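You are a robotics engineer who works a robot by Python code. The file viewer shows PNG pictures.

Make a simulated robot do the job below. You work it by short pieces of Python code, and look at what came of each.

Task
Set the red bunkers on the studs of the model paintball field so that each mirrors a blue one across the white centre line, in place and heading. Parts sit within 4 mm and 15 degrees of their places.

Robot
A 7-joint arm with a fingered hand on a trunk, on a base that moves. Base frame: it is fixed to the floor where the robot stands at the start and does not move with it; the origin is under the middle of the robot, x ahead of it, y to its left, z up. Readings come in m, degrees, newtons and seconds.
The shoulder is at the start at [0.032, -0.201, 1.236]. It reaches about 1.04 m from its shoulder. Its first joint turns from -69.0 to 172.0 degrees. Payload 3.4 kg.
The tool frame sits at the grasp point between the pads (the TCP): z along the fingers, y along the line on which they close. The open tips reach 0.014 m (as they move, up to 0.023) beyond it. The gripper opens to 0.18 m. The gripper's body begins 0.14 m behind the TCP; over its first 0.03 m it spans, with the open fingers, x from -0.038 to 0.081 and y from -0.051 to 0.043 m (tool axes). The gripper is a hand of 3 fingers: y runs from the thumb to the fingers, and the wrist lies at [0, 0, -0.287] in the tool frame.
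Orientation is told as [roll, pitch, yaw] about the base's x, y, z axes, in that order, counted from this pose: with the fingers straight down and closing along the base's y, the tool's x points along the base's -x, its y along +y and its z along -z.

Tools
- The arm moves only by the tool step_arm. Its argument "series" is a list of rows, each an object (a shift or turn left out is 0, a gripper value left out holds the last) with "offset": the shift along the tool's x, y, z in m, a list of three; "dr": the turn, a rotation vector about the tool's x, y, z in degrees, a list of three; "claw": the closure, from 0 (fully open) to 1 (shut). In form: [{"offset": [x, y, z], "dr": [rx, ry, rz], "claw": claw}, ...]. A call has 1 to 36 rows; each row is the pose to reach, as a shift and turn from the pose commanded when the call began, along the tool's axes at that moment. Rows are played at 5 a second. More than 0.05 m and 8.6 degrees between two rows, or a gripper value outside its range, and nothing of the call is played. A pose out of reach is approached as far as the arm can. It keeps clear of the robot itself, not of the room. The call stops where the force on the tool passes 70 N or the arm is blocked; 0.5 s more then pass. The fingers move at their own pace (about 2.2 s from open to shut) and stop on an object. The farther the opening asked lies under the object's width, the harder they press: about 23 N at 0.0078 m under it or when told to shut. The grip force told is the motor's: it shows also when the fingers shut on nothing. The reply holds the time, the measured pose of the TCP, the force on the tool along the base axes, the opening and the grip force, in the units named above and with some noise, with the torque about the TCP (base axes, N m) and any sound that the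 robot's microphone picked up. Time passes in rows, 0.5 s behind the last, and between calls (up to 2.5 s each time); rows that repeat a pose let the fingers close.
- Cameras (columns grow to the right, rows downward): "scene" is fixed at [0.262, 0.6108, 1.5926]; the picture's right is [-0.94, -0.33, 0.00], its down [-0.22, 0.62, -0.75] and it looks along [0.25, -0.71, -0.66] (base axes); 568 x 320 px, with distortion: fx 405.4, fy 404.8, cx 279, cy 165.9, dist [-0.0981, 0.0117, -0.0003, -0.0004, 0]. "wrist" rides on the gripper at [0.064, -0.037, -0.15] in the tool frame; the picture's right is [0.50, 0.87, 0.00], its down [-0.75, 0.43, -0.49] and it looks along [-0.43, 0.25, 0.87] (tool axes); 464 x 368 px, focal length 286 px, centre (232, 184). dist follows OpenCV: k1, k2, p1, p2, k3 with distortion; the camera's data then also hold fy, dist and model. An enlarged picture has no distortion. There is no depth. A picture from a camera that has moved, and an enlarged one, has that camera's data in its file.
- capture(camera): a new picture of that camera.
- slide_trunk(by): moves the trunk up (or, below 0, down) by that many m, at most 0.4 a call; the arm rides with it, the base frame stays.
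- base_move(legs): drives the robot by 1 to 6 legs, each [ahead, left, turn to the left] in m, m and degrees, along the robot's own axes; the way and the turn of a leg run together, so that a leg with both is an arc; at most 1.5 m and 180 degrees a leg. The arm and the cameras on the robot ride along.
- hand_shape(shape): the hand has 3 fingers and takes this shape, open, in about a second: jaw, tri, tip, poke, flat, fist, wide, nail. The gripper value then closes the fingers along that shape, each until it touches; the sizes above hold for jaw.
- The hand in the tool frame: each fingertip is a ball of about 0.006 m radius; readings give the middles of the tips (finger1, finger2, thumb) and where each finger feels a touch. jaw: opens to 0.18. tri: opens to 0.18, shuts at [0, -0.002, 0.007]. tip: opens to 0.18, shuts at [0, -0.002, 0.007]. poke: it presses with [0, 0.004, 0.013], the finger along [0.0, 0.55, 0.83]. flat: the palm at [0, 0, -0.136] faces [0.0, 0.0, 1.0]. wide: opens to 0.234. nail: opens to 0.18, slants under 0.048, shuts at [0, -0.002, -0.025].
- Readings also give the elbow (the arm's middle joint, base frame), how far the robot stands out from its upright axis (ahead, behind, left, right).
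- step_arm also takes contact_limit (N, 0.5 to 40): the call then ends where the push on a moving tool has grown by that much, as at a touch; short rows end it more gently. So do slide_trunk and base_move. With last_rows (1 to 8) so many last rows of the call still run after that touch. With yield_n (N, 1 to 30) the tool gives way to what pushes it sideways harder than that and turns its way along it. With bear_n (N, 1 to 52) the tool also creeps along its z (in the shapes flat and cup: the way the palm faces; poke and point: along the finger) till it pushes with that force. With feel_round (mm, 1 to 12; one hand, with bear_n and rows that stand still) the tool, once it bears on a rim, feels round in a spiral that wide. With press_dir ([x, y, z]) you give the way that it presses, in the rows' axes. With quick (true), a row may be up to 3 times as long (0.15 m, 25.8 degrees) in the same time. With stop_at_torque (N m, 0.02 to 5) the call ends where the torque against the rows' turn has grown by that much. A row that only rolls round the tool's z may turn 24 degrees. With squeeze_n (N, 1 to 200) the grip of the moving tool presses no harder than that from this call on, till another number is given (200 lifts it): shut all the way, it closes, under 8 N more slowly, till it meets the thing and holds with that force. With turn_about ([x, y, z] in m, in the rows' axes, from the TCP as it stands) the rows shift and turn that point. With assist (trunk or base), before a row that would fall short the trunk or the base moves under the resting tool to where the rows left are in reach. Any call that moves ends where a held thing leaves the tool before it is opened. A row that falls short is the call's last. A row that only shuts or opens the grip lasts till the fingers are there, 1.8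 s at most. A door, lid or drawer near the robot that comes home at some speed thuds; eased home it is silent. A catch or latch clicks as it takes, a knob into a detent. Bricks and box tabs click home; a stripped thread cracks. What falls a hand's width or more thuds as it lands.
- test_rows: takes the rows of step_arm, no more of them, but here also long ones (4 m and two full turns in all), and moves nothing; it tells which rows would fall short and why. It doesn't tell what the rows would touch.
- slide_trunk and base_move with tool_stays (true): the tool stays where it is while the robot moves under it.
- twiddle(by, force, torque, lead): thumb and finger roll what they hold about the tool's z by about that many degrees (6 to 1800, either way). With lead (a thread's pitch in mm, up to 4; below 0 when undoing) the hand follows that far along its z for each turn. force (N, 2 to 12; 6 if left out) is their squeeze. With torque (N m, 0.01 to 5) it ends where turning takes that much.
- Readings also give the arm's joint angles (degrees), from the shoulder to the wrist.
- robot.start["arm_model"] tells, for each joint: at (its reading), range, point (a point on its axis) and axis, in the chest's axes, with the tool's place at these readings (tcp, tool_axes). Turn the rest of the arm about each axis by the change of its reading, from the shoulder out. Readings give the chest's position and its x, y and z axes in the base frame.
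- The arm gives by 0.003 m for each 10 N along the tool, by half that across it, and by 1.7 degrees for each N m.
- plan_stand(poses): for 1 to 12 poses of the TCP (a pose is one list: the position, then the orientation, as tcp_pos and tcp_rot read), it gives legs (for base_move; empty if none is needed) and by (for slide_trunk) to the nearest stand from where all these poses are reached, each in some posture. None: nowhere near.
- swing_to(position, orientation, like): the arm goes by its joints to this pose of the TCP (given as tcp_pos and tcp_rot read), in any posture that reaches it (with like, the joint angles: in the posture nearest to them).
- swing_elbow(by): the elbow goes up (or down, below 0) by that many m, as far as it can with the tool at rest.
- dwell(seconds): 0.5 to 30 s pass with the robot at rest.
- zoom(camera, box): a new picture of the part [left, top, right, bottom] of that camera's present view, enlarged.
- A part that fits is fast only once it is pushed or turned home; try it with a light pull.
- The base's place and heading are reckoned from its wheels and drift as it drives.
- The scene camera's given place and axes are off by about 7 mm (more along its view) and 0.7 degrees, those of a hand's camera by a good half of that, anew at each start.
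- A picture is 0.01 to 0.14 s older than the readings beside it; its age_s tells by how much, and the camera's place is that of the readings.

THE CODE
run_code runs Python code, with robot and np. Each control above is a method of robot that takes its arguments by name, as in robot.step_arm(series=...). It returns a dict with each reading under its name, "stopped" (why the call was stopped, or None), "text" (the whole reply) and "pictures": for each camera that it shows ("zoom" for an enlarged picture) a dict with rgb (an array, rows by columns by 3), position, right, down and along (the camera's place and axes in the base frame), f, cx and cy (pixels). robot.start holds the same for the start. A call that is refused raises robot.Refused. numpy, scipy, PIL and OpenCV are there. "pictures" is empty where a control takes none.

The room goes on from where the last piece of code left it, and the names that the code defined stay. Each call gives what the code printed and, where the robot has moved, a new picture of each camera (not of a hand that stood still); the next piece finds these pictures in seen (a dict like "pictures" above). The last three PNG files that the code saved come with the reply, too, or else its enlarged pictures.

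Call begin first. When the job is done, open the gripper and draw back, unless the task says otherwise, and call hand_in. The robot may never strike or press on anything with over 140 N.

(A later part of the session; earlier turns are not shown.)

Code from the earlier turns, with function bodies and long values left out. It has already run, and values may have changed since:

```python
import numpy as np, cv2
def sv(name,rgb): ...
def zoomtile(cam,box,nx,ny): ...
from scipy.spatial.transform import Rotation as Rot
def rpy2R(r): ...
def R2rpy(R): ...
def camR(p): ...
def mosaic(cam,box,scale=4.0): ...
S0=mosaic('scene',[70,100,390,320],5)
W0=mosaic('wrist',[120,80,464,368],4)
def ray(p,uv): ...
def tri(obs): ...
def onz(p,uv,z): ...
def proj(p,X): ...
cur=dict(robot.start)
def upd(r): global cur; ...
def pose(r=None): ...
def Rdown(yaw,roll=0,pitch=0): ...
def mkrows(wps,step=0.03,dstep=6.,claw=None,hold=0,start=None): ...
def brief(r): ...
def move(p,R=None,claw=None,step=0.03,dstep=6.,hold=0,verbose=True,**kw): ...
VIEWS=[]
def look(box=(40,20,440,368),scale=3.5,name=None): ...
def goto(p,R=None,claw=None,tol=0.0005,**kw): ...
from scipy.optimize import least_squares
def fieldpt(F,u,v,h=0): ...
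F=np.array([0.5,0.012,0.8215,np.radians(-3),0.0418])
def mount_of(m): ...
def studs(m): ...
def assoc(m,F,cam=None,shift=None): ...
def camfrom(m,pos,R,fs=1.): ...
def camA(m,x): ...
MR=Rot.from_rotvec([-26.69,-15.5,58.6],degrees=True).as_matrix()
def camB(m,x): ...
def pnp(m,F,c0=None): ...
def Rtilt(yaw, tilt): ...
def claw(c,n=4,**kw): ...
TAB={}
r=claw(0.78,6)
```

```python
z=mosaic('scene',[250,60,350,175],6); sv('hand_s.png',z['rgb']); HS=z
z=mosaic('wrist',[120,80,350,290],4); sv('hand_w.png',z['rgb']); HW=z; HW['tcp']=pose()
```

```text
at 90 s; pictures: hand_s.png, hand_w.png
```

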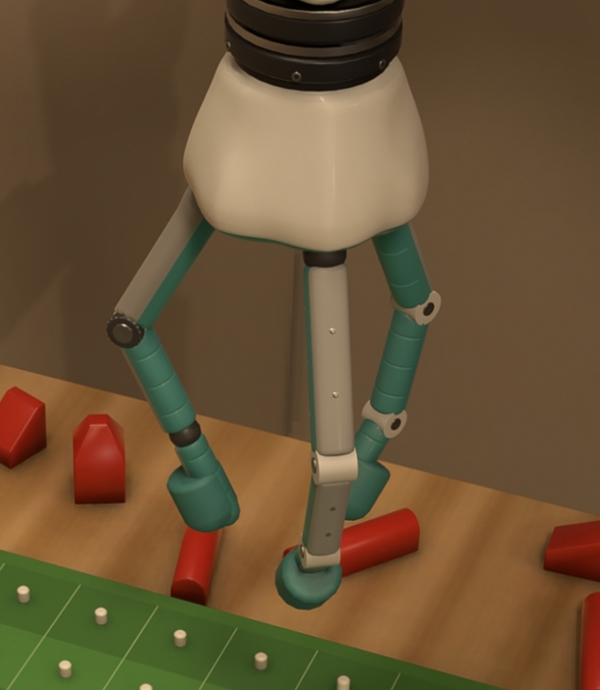

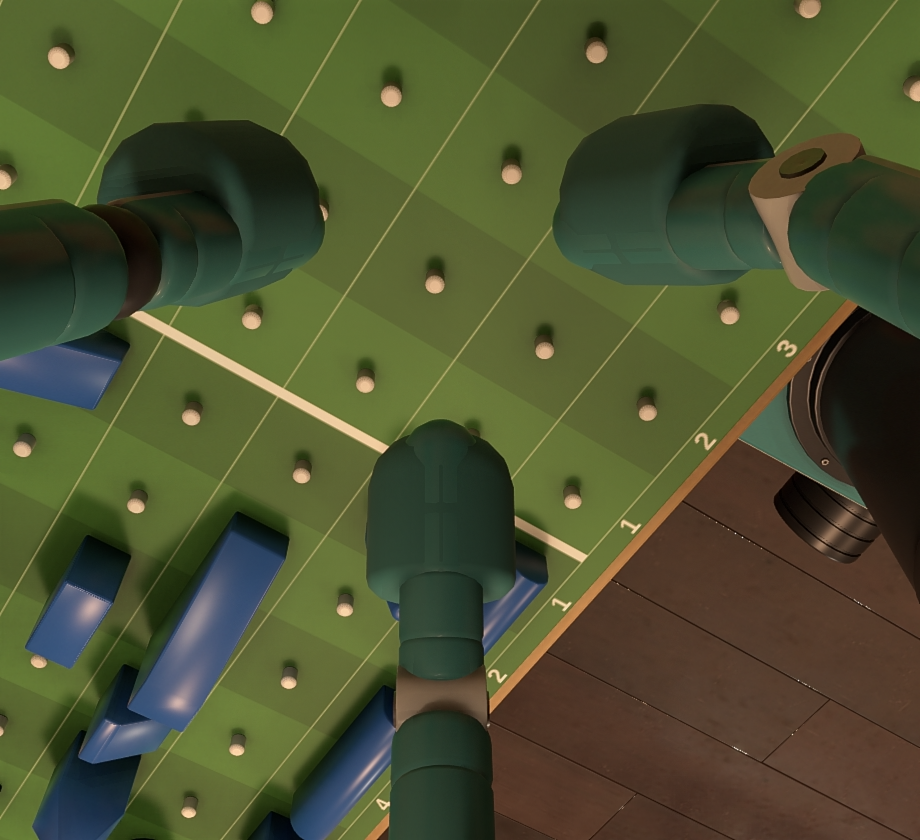

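```python
P=np.array([0.42,0.02,1.08])
d=P-S0['position']; d/=np.linalg.norm(d)
yv=np.cross(d,[0,0,1]); yv/=np.linalg.norm(yv)   # ~ -x
zv=np.cross(d,yv); zv*=-np.sign(zv[2])
Rs_=np.array([np.cross(yv,zv),yv,zv]).T
print(Rs_,R2rpy(Rs_))
print(robot.test_rows(series=mkrows([(P,Rs_)]))['text'])
goto(P,Rs_)
uv=proj(robot.start['pictures']['scene'],P)[0]; print(uv)
z=mosaic('scene',[uv[0]-47,uv[1]-80,uv[0]+47,uv[1]+20],6); z['tcp']=pose(); HS2=z
im=z['rgb'].copy()
p,R=pose()
for t in cur['fingertips']:
    q=proj(z,p+R@np.array(t))[0]; cv2.circle(im,(int(q[0]),int(q[1])),int(0.006*z['f']/np.linalg.norm(P-z['position'])),(255,255,0),1)
print('mm/px',1000*np.linalg.norm(P-z['position'])/z['f'])
sv('hand_s2.png',cv2.resize(im,None,fx=2,fy=2,interpolation=cv2.INTER_CUBIC))
```

```text
[[ 0.198  -0.9661 -0.166 ]
 [-0.7404 -0.2584  0.6206]
 [-0.6424  0.     -0.7664]] [  0.     -39.9691 104.9725]
every row is in reach
fingertips at the last pose, as now bent (base frame): [[0.411, 0.004, 1.061], [0.402, 0.038, 1.089], [0.444, 0.031, 1.075]]
t=93.9 p=[0.4206, 0.0207, 1.0784] rot=[-0.2, -40.4, 104.8] F=[0.0, 0.1, -0.8] gap=0.0395 ff=0.1 stopped=None q [93.5, 49.0, -84.2, 109.0, -58.5, 67.7, 41.1]
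[303.6776 158.5351]
mm/px 0.32806161295003183
at 94 s; pictures: scene, wrist, hand_s2.png
```

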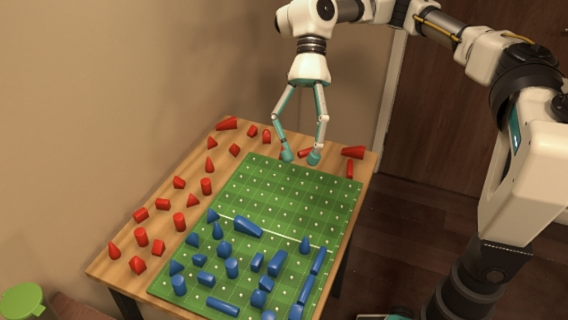

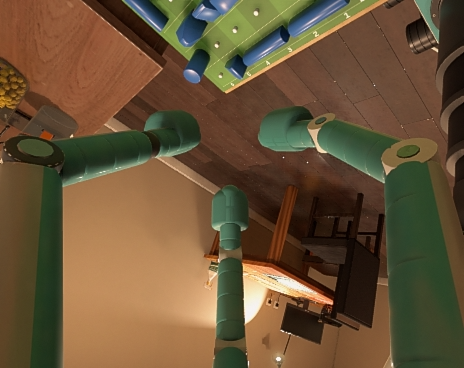

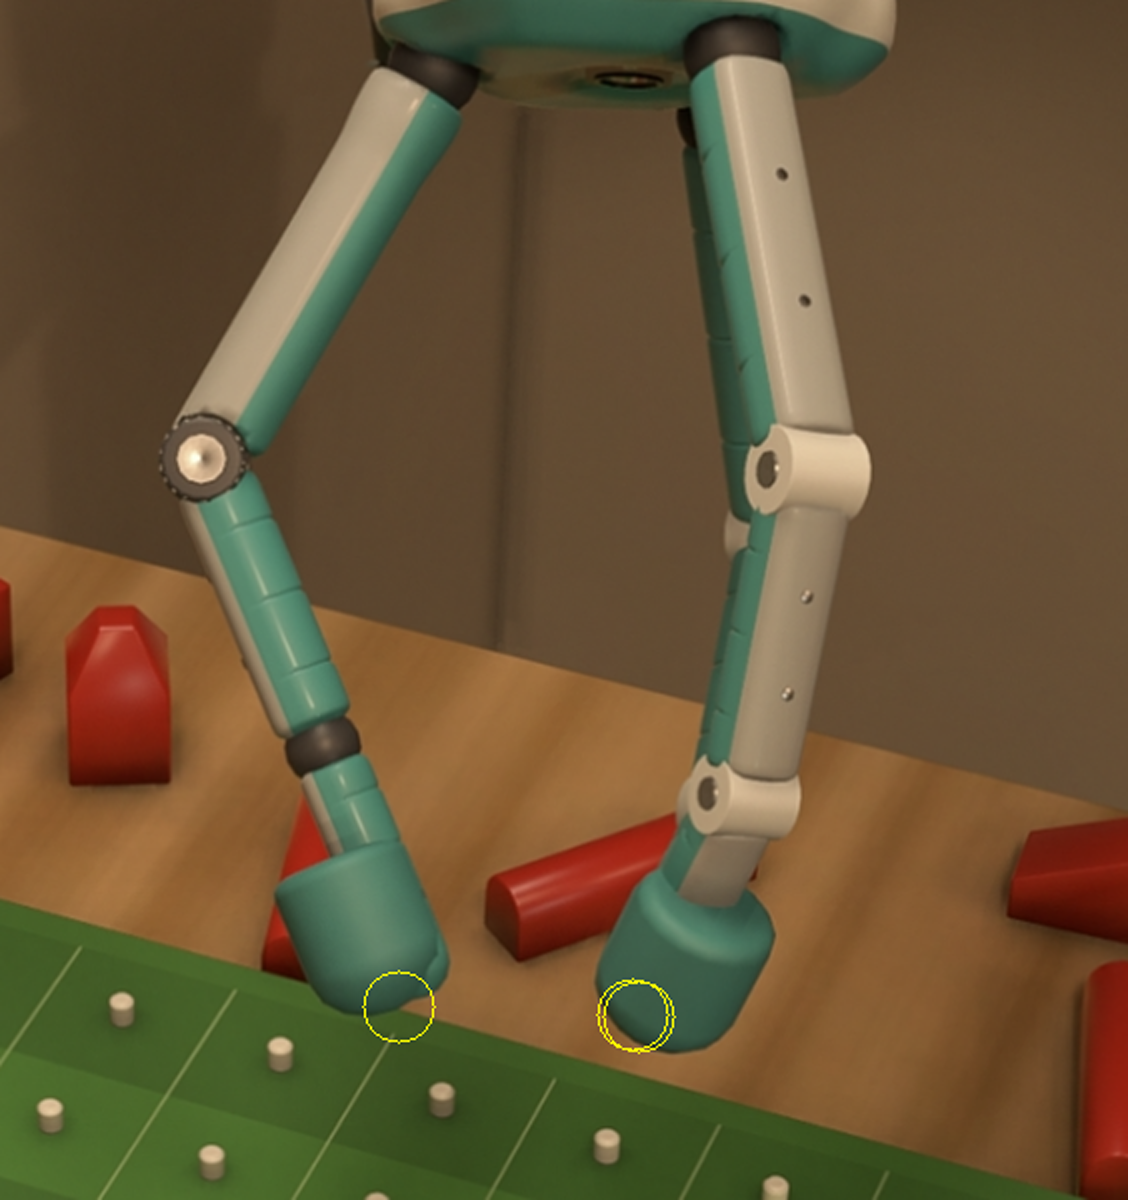

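```python
r=claw(0,3)
goto((0.50,-0.10,1.0),Rdown(90))
def camG(m,x,mode):
    c=(camA if mode=='A' else camB)(m,x[:7]); c['cx']=m['cx']+x[7]*1000; c['cy']=m['cy']+x[8]*1000; return c
def fp2(x,u,v):
    G=fieldpt(x[:5],u,v); G[:,2]+=(G[:,0]-x[0])*x[5]+(G[:,1]-x[1])*x[6]; return G
for mode in 'AB':
  for wf,wt in [(1e5,1e5),(1,1e5),(1e5,1),(1,1)]:
    def res(x):
        out=[]
        for m in VIEWS:
            s=m['st']; out.append((proj(camG(m,x[7:],mode),fp2(x[:7],s[:,0],s[:,1]))-s[:,2:4]).ravel())
        return np.r_[np.concatenate(out),x[13:16]*wf,x[5:7]*wt,x[7:10]/0.004]
    o=least_squares(res,np.r_[F,0,0,np.zeros(9)],x_scale=1e-3)
    print(mode,wf,wt,o.x[:7],o.x[7:10],np.degrees(o.x[10:13]),o.x[13:],np.sqrt(np.mean(o.fun**2)))
```

```text
t=99.7 p=[0.5016, -0.0998, 0.999] rot=[0.3, -0.4, 90.2] F=[0.1, -0.1, -0.4] gap=0.1799 ff=0.2 stopped=None q [105.7, 39.2, -97.7, 99.2, -80.0, 88.8, 59.2]
A 100000.0 100000.0 [ 0.5022  0.0221  0.8199 -0.0498  0.042   0.      0.    ] [-0.0008  0.0027  0.0023] [-0.2673  0.5441  0.2367] [-0.  0.  0.] 1.2593980738228079
A 1 100000.0 [ 0.5022  0.0221  0.8198 -0.0499  0.042   0.      0.    ] [-0.0005  0.003   0.0014] [-0.3711  0.5736  0.2397] [0.0025 0.0013 0.0028] 1.2527992107508947
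A 100000.0 1 [ 0.5022  0.0221  0.82   -0.0496  0.042   0.0012  0.0018] [-0.0006  0.0025  0.0022] [-0.31    0.5154  0.2153] [-0.  0.  0.] 1.238295520155207
A 1 1 [ 0.5022  0.0221  0.82   -0.0498  0.042   0.0011  0.002 ] [-0.0004  0.0028  0.0024] [-0.3615  0.5211  0.2237] [-0.0007  0.0006  0.0021] 1.2325414303136557
B 100000.0 100000.0 [ 0.5013  0.0215  0.8193 -0.0454  0.0423  0.      0.    ] [-0.0019  0.0015 -0.0005] [-0.3497  0.4557 -0.0311] [ 0. -0. -0.] 1.9533069997931292
B 1 100000.0 [ 0.5012  0.0215  0.8192 -0.0451  0.0423  0.     -0.    ] [-0.0011  0.0005 -0.0019] [-0.436   0.439  -0.0345] [ 0.0059 -0.0018  0.0006] 1.9456878879796857
B 100000.0 1 [ 0.5012  0.0215  0.8193 -0.0454  0.0423  0.0004 -0.    ] [-0.0019  0.0016 -0.0005] [-0.3473  0.4535 -0.0323] [ 0. -0. -0.] 1.952942288745681
B 1 1 [ 0.5012  0.0215  0.8192 -0.0451  0.0423  0.0002 -0.0001] [-0.0012  0.0005 -0.0018] [-0.4253  0.4391 -0.0339] [ 0.0057 -0.0018  0.0004] 1.945585445044294
at 100 s; pictures: scene, wrist
```

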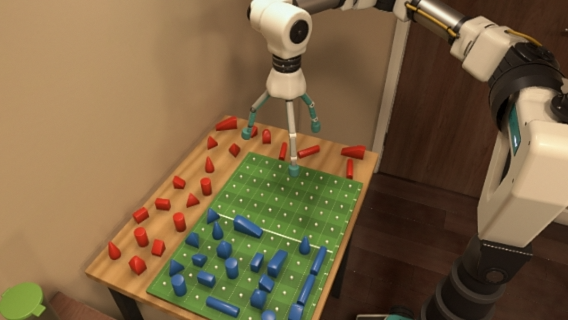

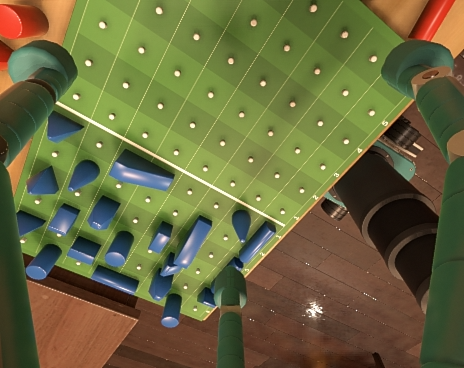

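```python
def res(x):
    out=[]
    for m in VIEWS:
        s=m['st']; out.append((proj(camA(m,np.r_[x[4:],0]),fieldpt(np.r_[x[:4],0.042],s[:,0],s[:,1]))-s[:,2:4]).ravel())
    return np.r_[np.concatenate(out),x[4:7]/0.004]
o=least_squares(res,np.r_[F[:4],np.zeros(6)],x_scale=1e-3)
F=np.r_[o.x[:4],0.042]; XC=np.r_[o.x[4:],0]; print(F,XC)
def fixcam(m,minn=8):
    c0=camA(m,XC); m['st']=assoc(m,F,c0)
    if len(m['st'])>=minn:
        s=m['st']; G=fieldpt(F,s[:,0],s[:,1])
        f=lambda x:np.r_[(proj(camA(c0,np.r_[x,0]),G)-s[:,2:4]).ravel(),x[:3]/0.0015*0.3,x[3:]/0.003*0.3]
        o=least_squares(f,np.zeros(6),x_scale=1e-3,loss='soft_l1',f_scale=0.5)
        c=camA(c0,np.r_[o.x,0]); m['pnp_err']=np.sqrt(np.mean(o.fun[:-6]**2))
    else: c=c0; m['pnp_err']=None
    m['cam']={k:c[k] for k in ('position','right','down','along','f','cx','cy')}
    m['cam0']={k:c0[k] for k in ('position','right','down','along','f','cx','cy')}
    return m
for m in VIEWS+[W0]: fixcam(m); print(m['pnp_err'],m['cam']['position']-m['cam0']['position'])
S0['st']=assoc(S0,F); c,e=pnp(S0,F); S0['cam']=c; print(e,c['position'],len(S0['st']))
SCAM=(c['position'].copy(),camR(c).copy())
c=W0['cam']
print('baseboard foot',onz(c,(0,176),0),onz(c,(270,322),0),onz(c,(410,402),0))
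print('baseboard top (z=.08)',onz(c,(0,238),0.08),onz(c,(255,372),0.08),onz(c,(385,442),0.08))
for n,a,b in [('tcorner',(1546,268),(693,52)),('tc2',(778,74),(46,940)),('fc',(1468,416),(1030,340)),('fc2',(896,258),(510,886))]:
    print(n,*tri([(S0['cam'],a),(c,b)]))
print('tc3',onz(S0['cam'],(44,876),0.80))
```

```text
[ 0.5022  0.0221  0.8198 -0.0498  0.042 ] [-0.0008  0.0027  0.0025 -0.0046  0.0097  0.0042  0.    ]
0.19199706359975002 [-0.0012  0.0006  0.0002]
0.2544716835044476 [-0.001   0.0006 -0.0016]
0.19161404124898518 [ 0.0002 -0.0004 -0.0002]
0.1901096338969571 [ 0.0013 -0.0007  0.    ]
0.2856665953477596 [ 0.0012 -0.0004  0.0006]
0.3442527725420047 [-0.0012  0.0006  0.0001]
0.28207162414356884 [-0.0006 -0.0002 -0.0011]
0.14769454120366537 [-0.001   0.0008 -0.0016]
0.13357198495528247 [0.2608 0.62   1.5988] 64
baseboard foot [ 0.8256 -0.7186  0.    ] [ 0.8376 -0.3965  0.    ] [ 0.8497 -0.2078  0.    ]
baseboard top (z=.08) [ 0.8499 -0.6827  0.08  ] [ 0.8608 -0.3922  0.08  ] [ 0.8689 -0.2274  0.08  ]
tcorner [ 0.292  -0.3926  0.7995] [0.0007 0.0007]
tc2 [ 0.8277 -0.4183  0.7997] [0.0003 0.0003]
fc [ 0.3118 -0.2307  0.8128] [0.0001 0.0001]
fc2 [ 0.66   -0.2403  0.8162] [0.004 0.004]
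tc3 [0.8627 0.2789 0.8   ]
at 100 s; pictures: none, as the robot has not moved
```

```python
TH=F[3]; RF=np.array([[np.cos(TH),-np.sin(TH),0],[np.sin(TH),np.cos(TH),0],[0,0,1]])
def W(a,b,z): return np.array([F[0],F[1],0])+RF@np.array([a,b,z])
def toF(P): return (np.array(P)-np.array([F[0],F[1],0]))@RF
ZT=0.800; ZF=0.8125
def look(box=(40,20,440,368),scale=3.5,name=None,keep=True):
    r=robot.dwell(seconds=0.5); upd(r)
    m=mosaic('wrist',list(box),scale)
    m['tcp']=pose(); m['q']=cur['joint angles']; m['base']=cur['robot x, y, heading']; m['gap']=cur['finger_gap']; m['tips']=np.array(cur['fingertips'])
    fixcam(m)
    if keep: VIEWS.append(m)
    if name: sv(name,m['rgb'])
    print('view',len(VIEWS)-1,'studs',len(m['st']),m['pnp_err'],m['cam']['position']-m['cam0']['position'],'out',cur['stands out'])
    return m
goto(W(-0.08,-0.30,0.93),Rdown(150)); look(name='v7.png')
goto(W(0.10,-0.30,0.93),Rdown(150)); look(name='v8.png')
goto(W(0.14,-0.30,0.93),Rdown(10)); look(name='v9.png');
```

```text
t=103.7 p=[0.4079, -0.2724, 0.9302] rot=[-0.2, 0.1, 149.9] F=[0.4, 1.1, -0.3] gap=0.1799 ff=0.0 stopped=None q [99.5, 70.7, -98.9, 118.9, -89.5, 86.6, -11.9]
view 7 studs 10 0.20289744107913882 [-0.0013 -0.0011 -0.0007] out [0.506, 0.255, 0.238, 0.635]
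t=107.2 p=[0.5871, -0.2822, 0.9302] rot=[0.0, -0.1, 149.9] F=[0.7, -0.1, 0.4] gap=0.1799 ff=0.2 stopped=None q [101.6, 52.0, -102.3, 83.2, -84.5, 85.1, -29.5]
view 8 studs 26 0.12634368237033713 [-0.0005  0.0005  0.0004] out [0.688, 0.255, 0.238, 0.567]
t=114.1 p=[0.6272, -0.284, 0.9287] rot=[0.1, -0.1, 9.6] F=[0.7, 0.3, -0.6] gap=0.1799 ff=0.1 stopped=None q [102.5, 47.1, -105.0, 73.8, -81.8, 84.0, 105.7]
view 9 studs 15 0.1290231793418432 [-0.0016  0.0018 -0.0016] out [0.711, 0.255, 0.238, 0.544]
at 115 s; pictures: scene, wrist, v7.png, v8.png, v9.png
```

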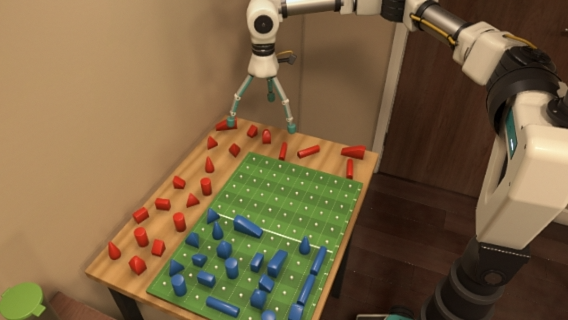

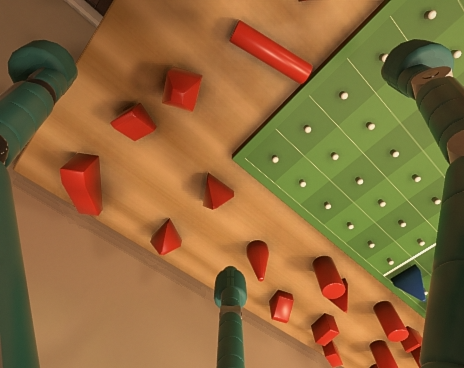

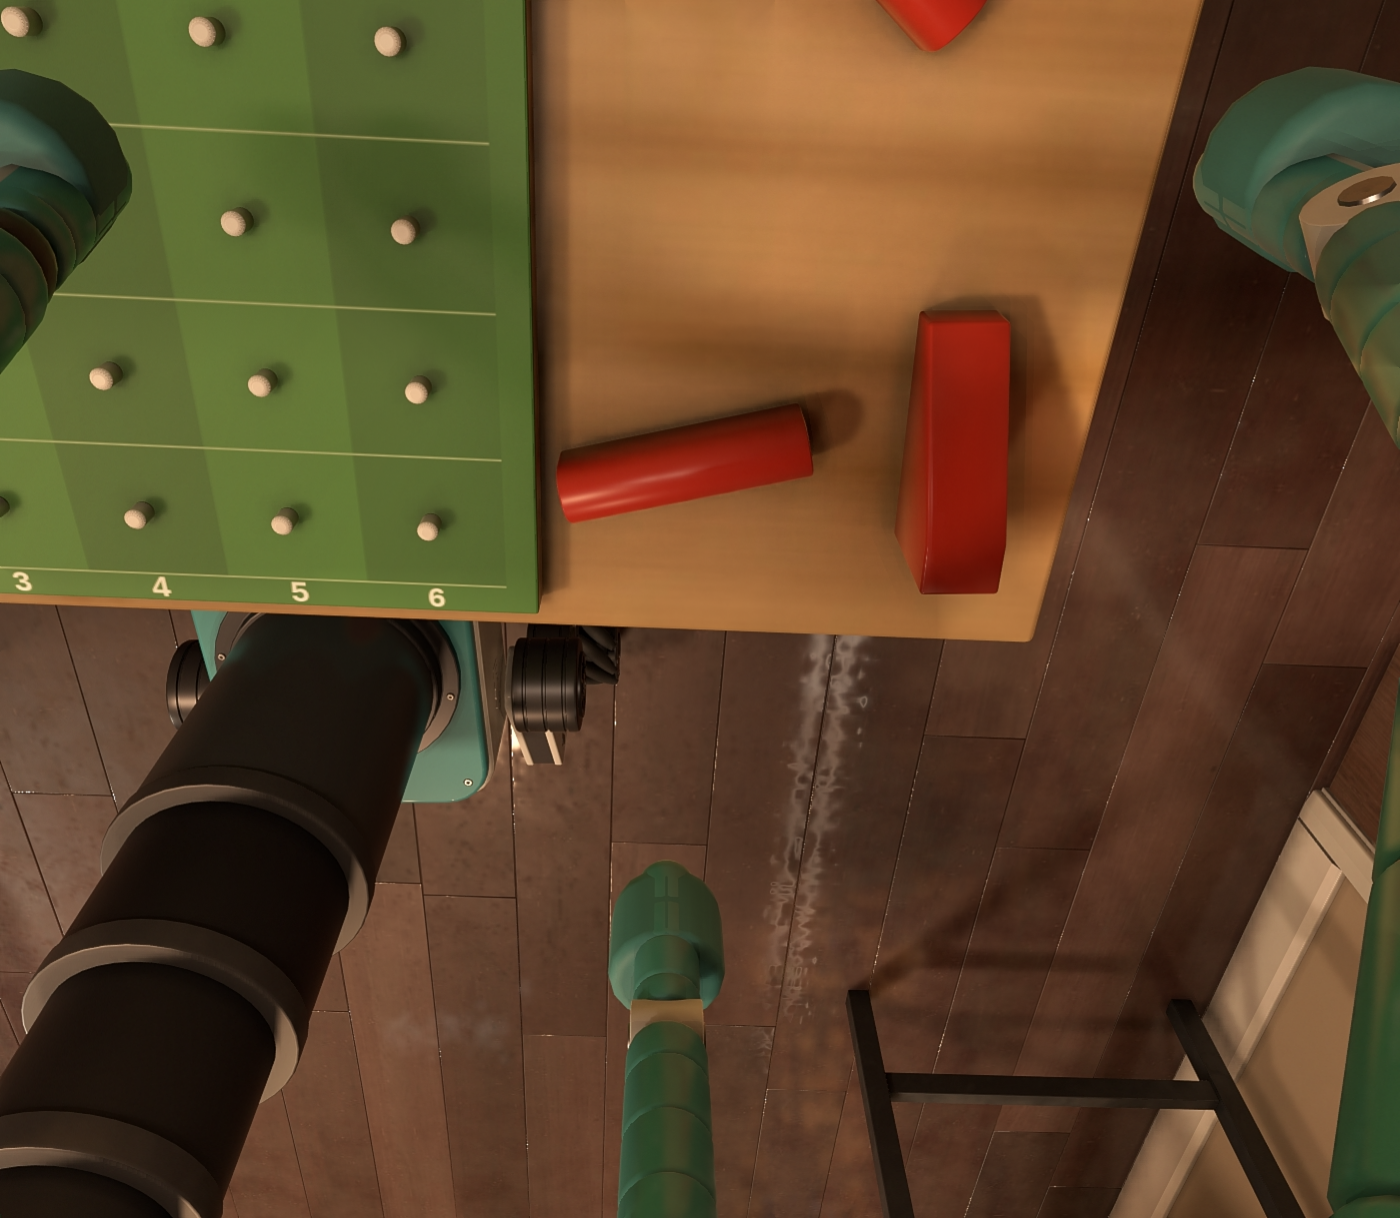

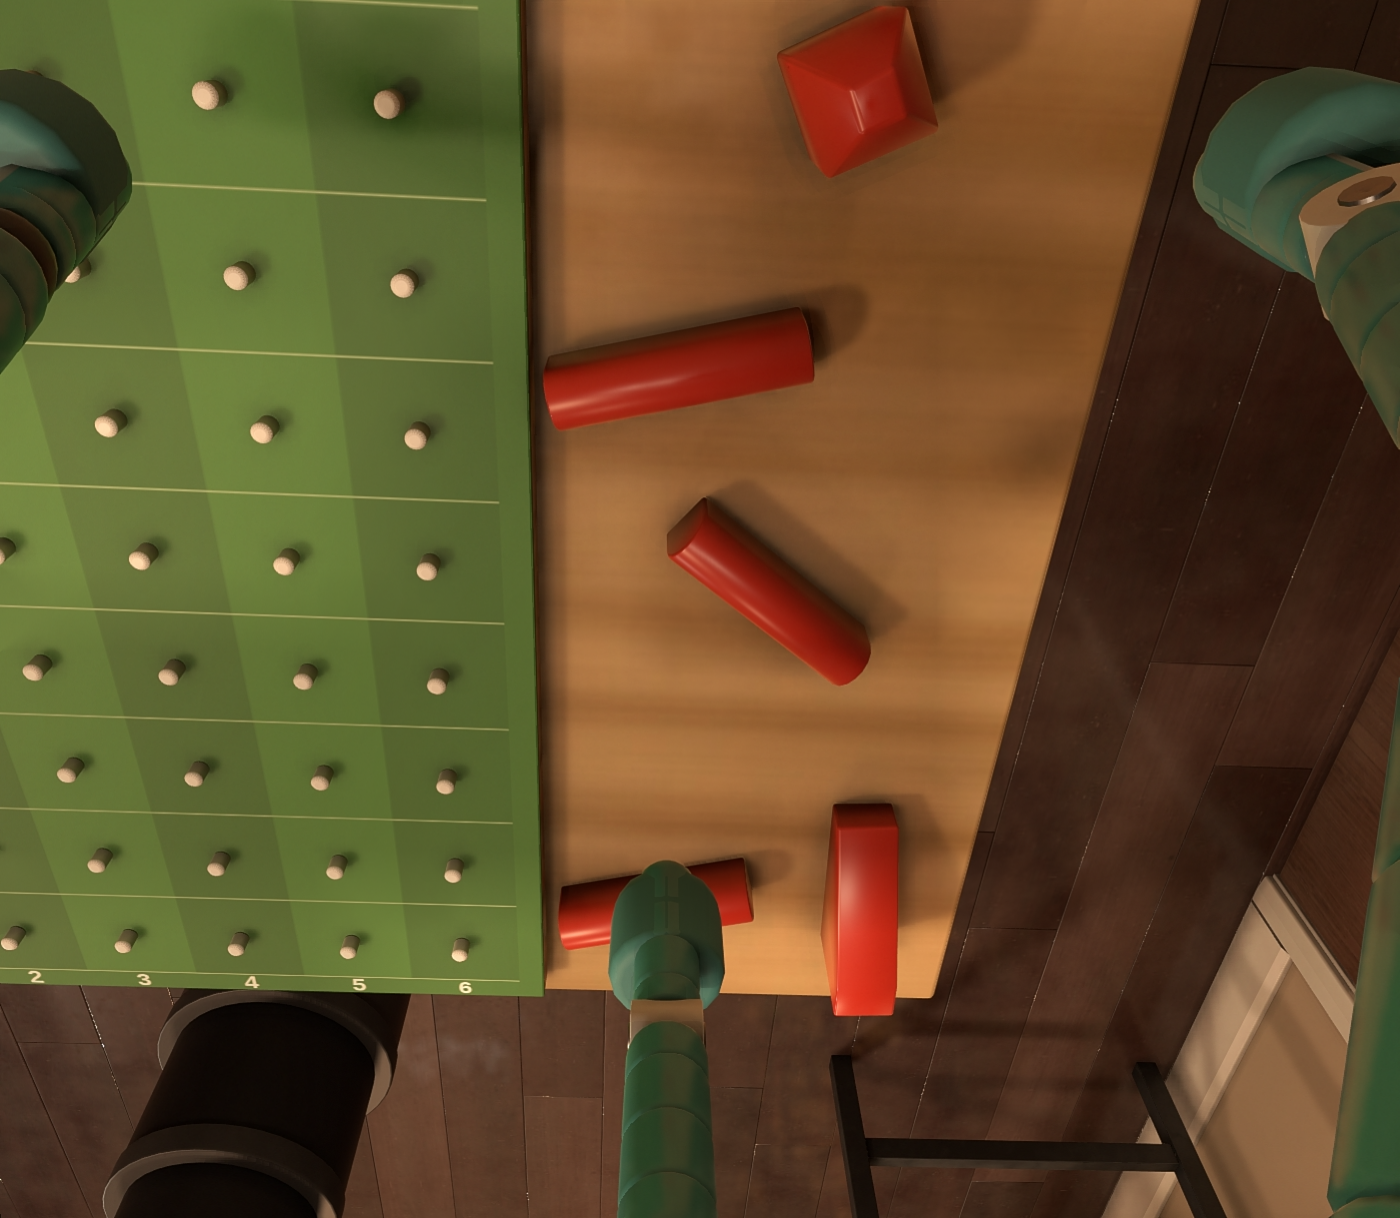

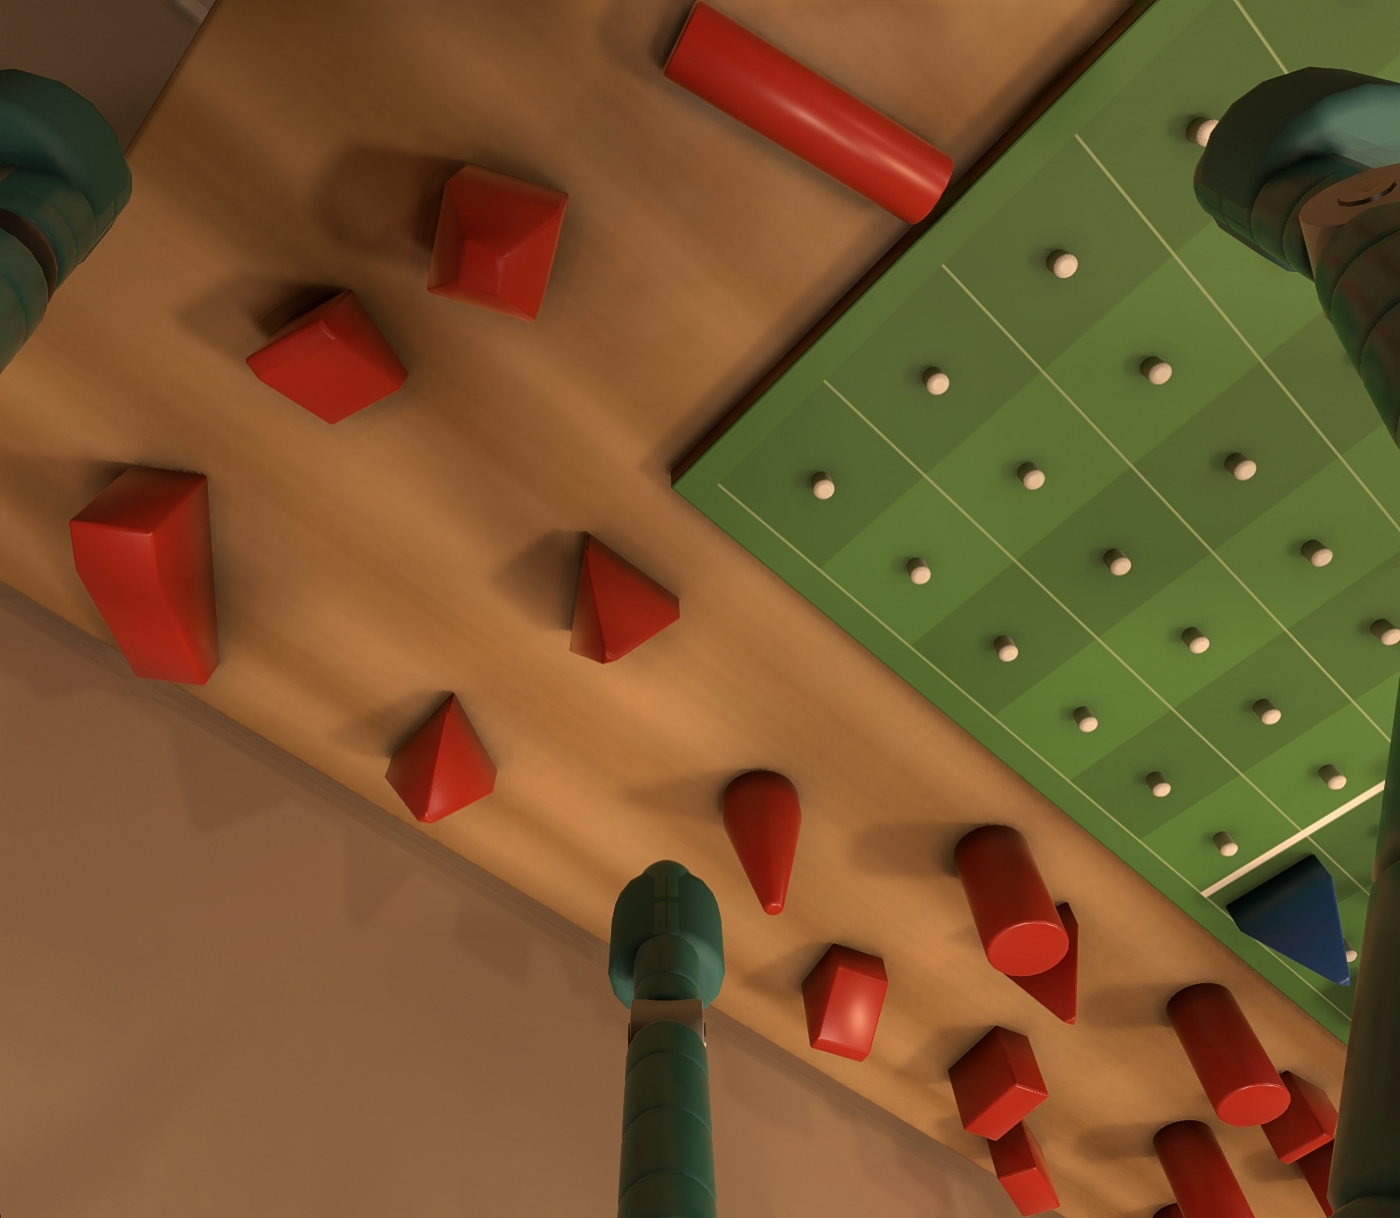

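```python
goto(W(0.19,-0.22,0.92),Rdown(60)); look(name='v10.png')
goto(W(0.19,-0.05,0.92),Rdown(20)); look(name='v11.png')
print(robot.test_rows(series=mkrows([(W(0.19,0.10,0.92),Rdown(20))]))['text'])
goto(W(0.17,0.07,0.92),Rdown(30)); look(name='v12.png');
```

```text
t=118.2 p=[0.6819, -0.2068, 0.9201] rot=[0.2, -0.2, 59.8] F=[0.0, 0.7, 0.8] gap=0.1799 ff=0.0 stopped=None q [98.0, 33.4, -102.1, 60.0, -81.7, 83.9, 55.8]
view 10 studs 29 0.1389393096759914 [-0.0022  0.0014 -0.0002] out [0.775, 0.255, 0.238, 0.468]
t=121.7 p=[0.689, -0.0383, 0.9209] rot=[-0.1, 0.0, 19.8] F=[0.1, -0.5, -0.5] gap=0.1799 ff=0.1 stopped=None q [97.1, 14.5, -101.7, 50.7, -80.5, 84.3, 105.6]
view 11 studs 9 0.14942406158100469 [-0.0012 -0.0001 -0.0002] out [0.776, 0.255, 0.238, 0.35]
every row is in reach
fingertips at the last pose, as now bent (base frame): [[0.601, 0.129, 0.912], [0.758, 0.187, 0.913], [0.73, 0.022, 0.913]]
t=125.2 p=[0.6731, 0.0836, 0.9172] rot=[0.0, -0.4, 30.0] F=[-0.2, -0.5, 0.4] gap=0.1799 ff=0.2 stopped=None q [95.8, 0.3, -100.6, 41.3, -80.4, 84.6, 100.5]
view 12 studs 9 0.19477880769053812 [-0.0012  0.0001 -0.0013] out [0.765, 0.255, 0.238, 0.265]
at 126 s; pictures: scene, wrist, v10.png, v11.png, v12.png
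```

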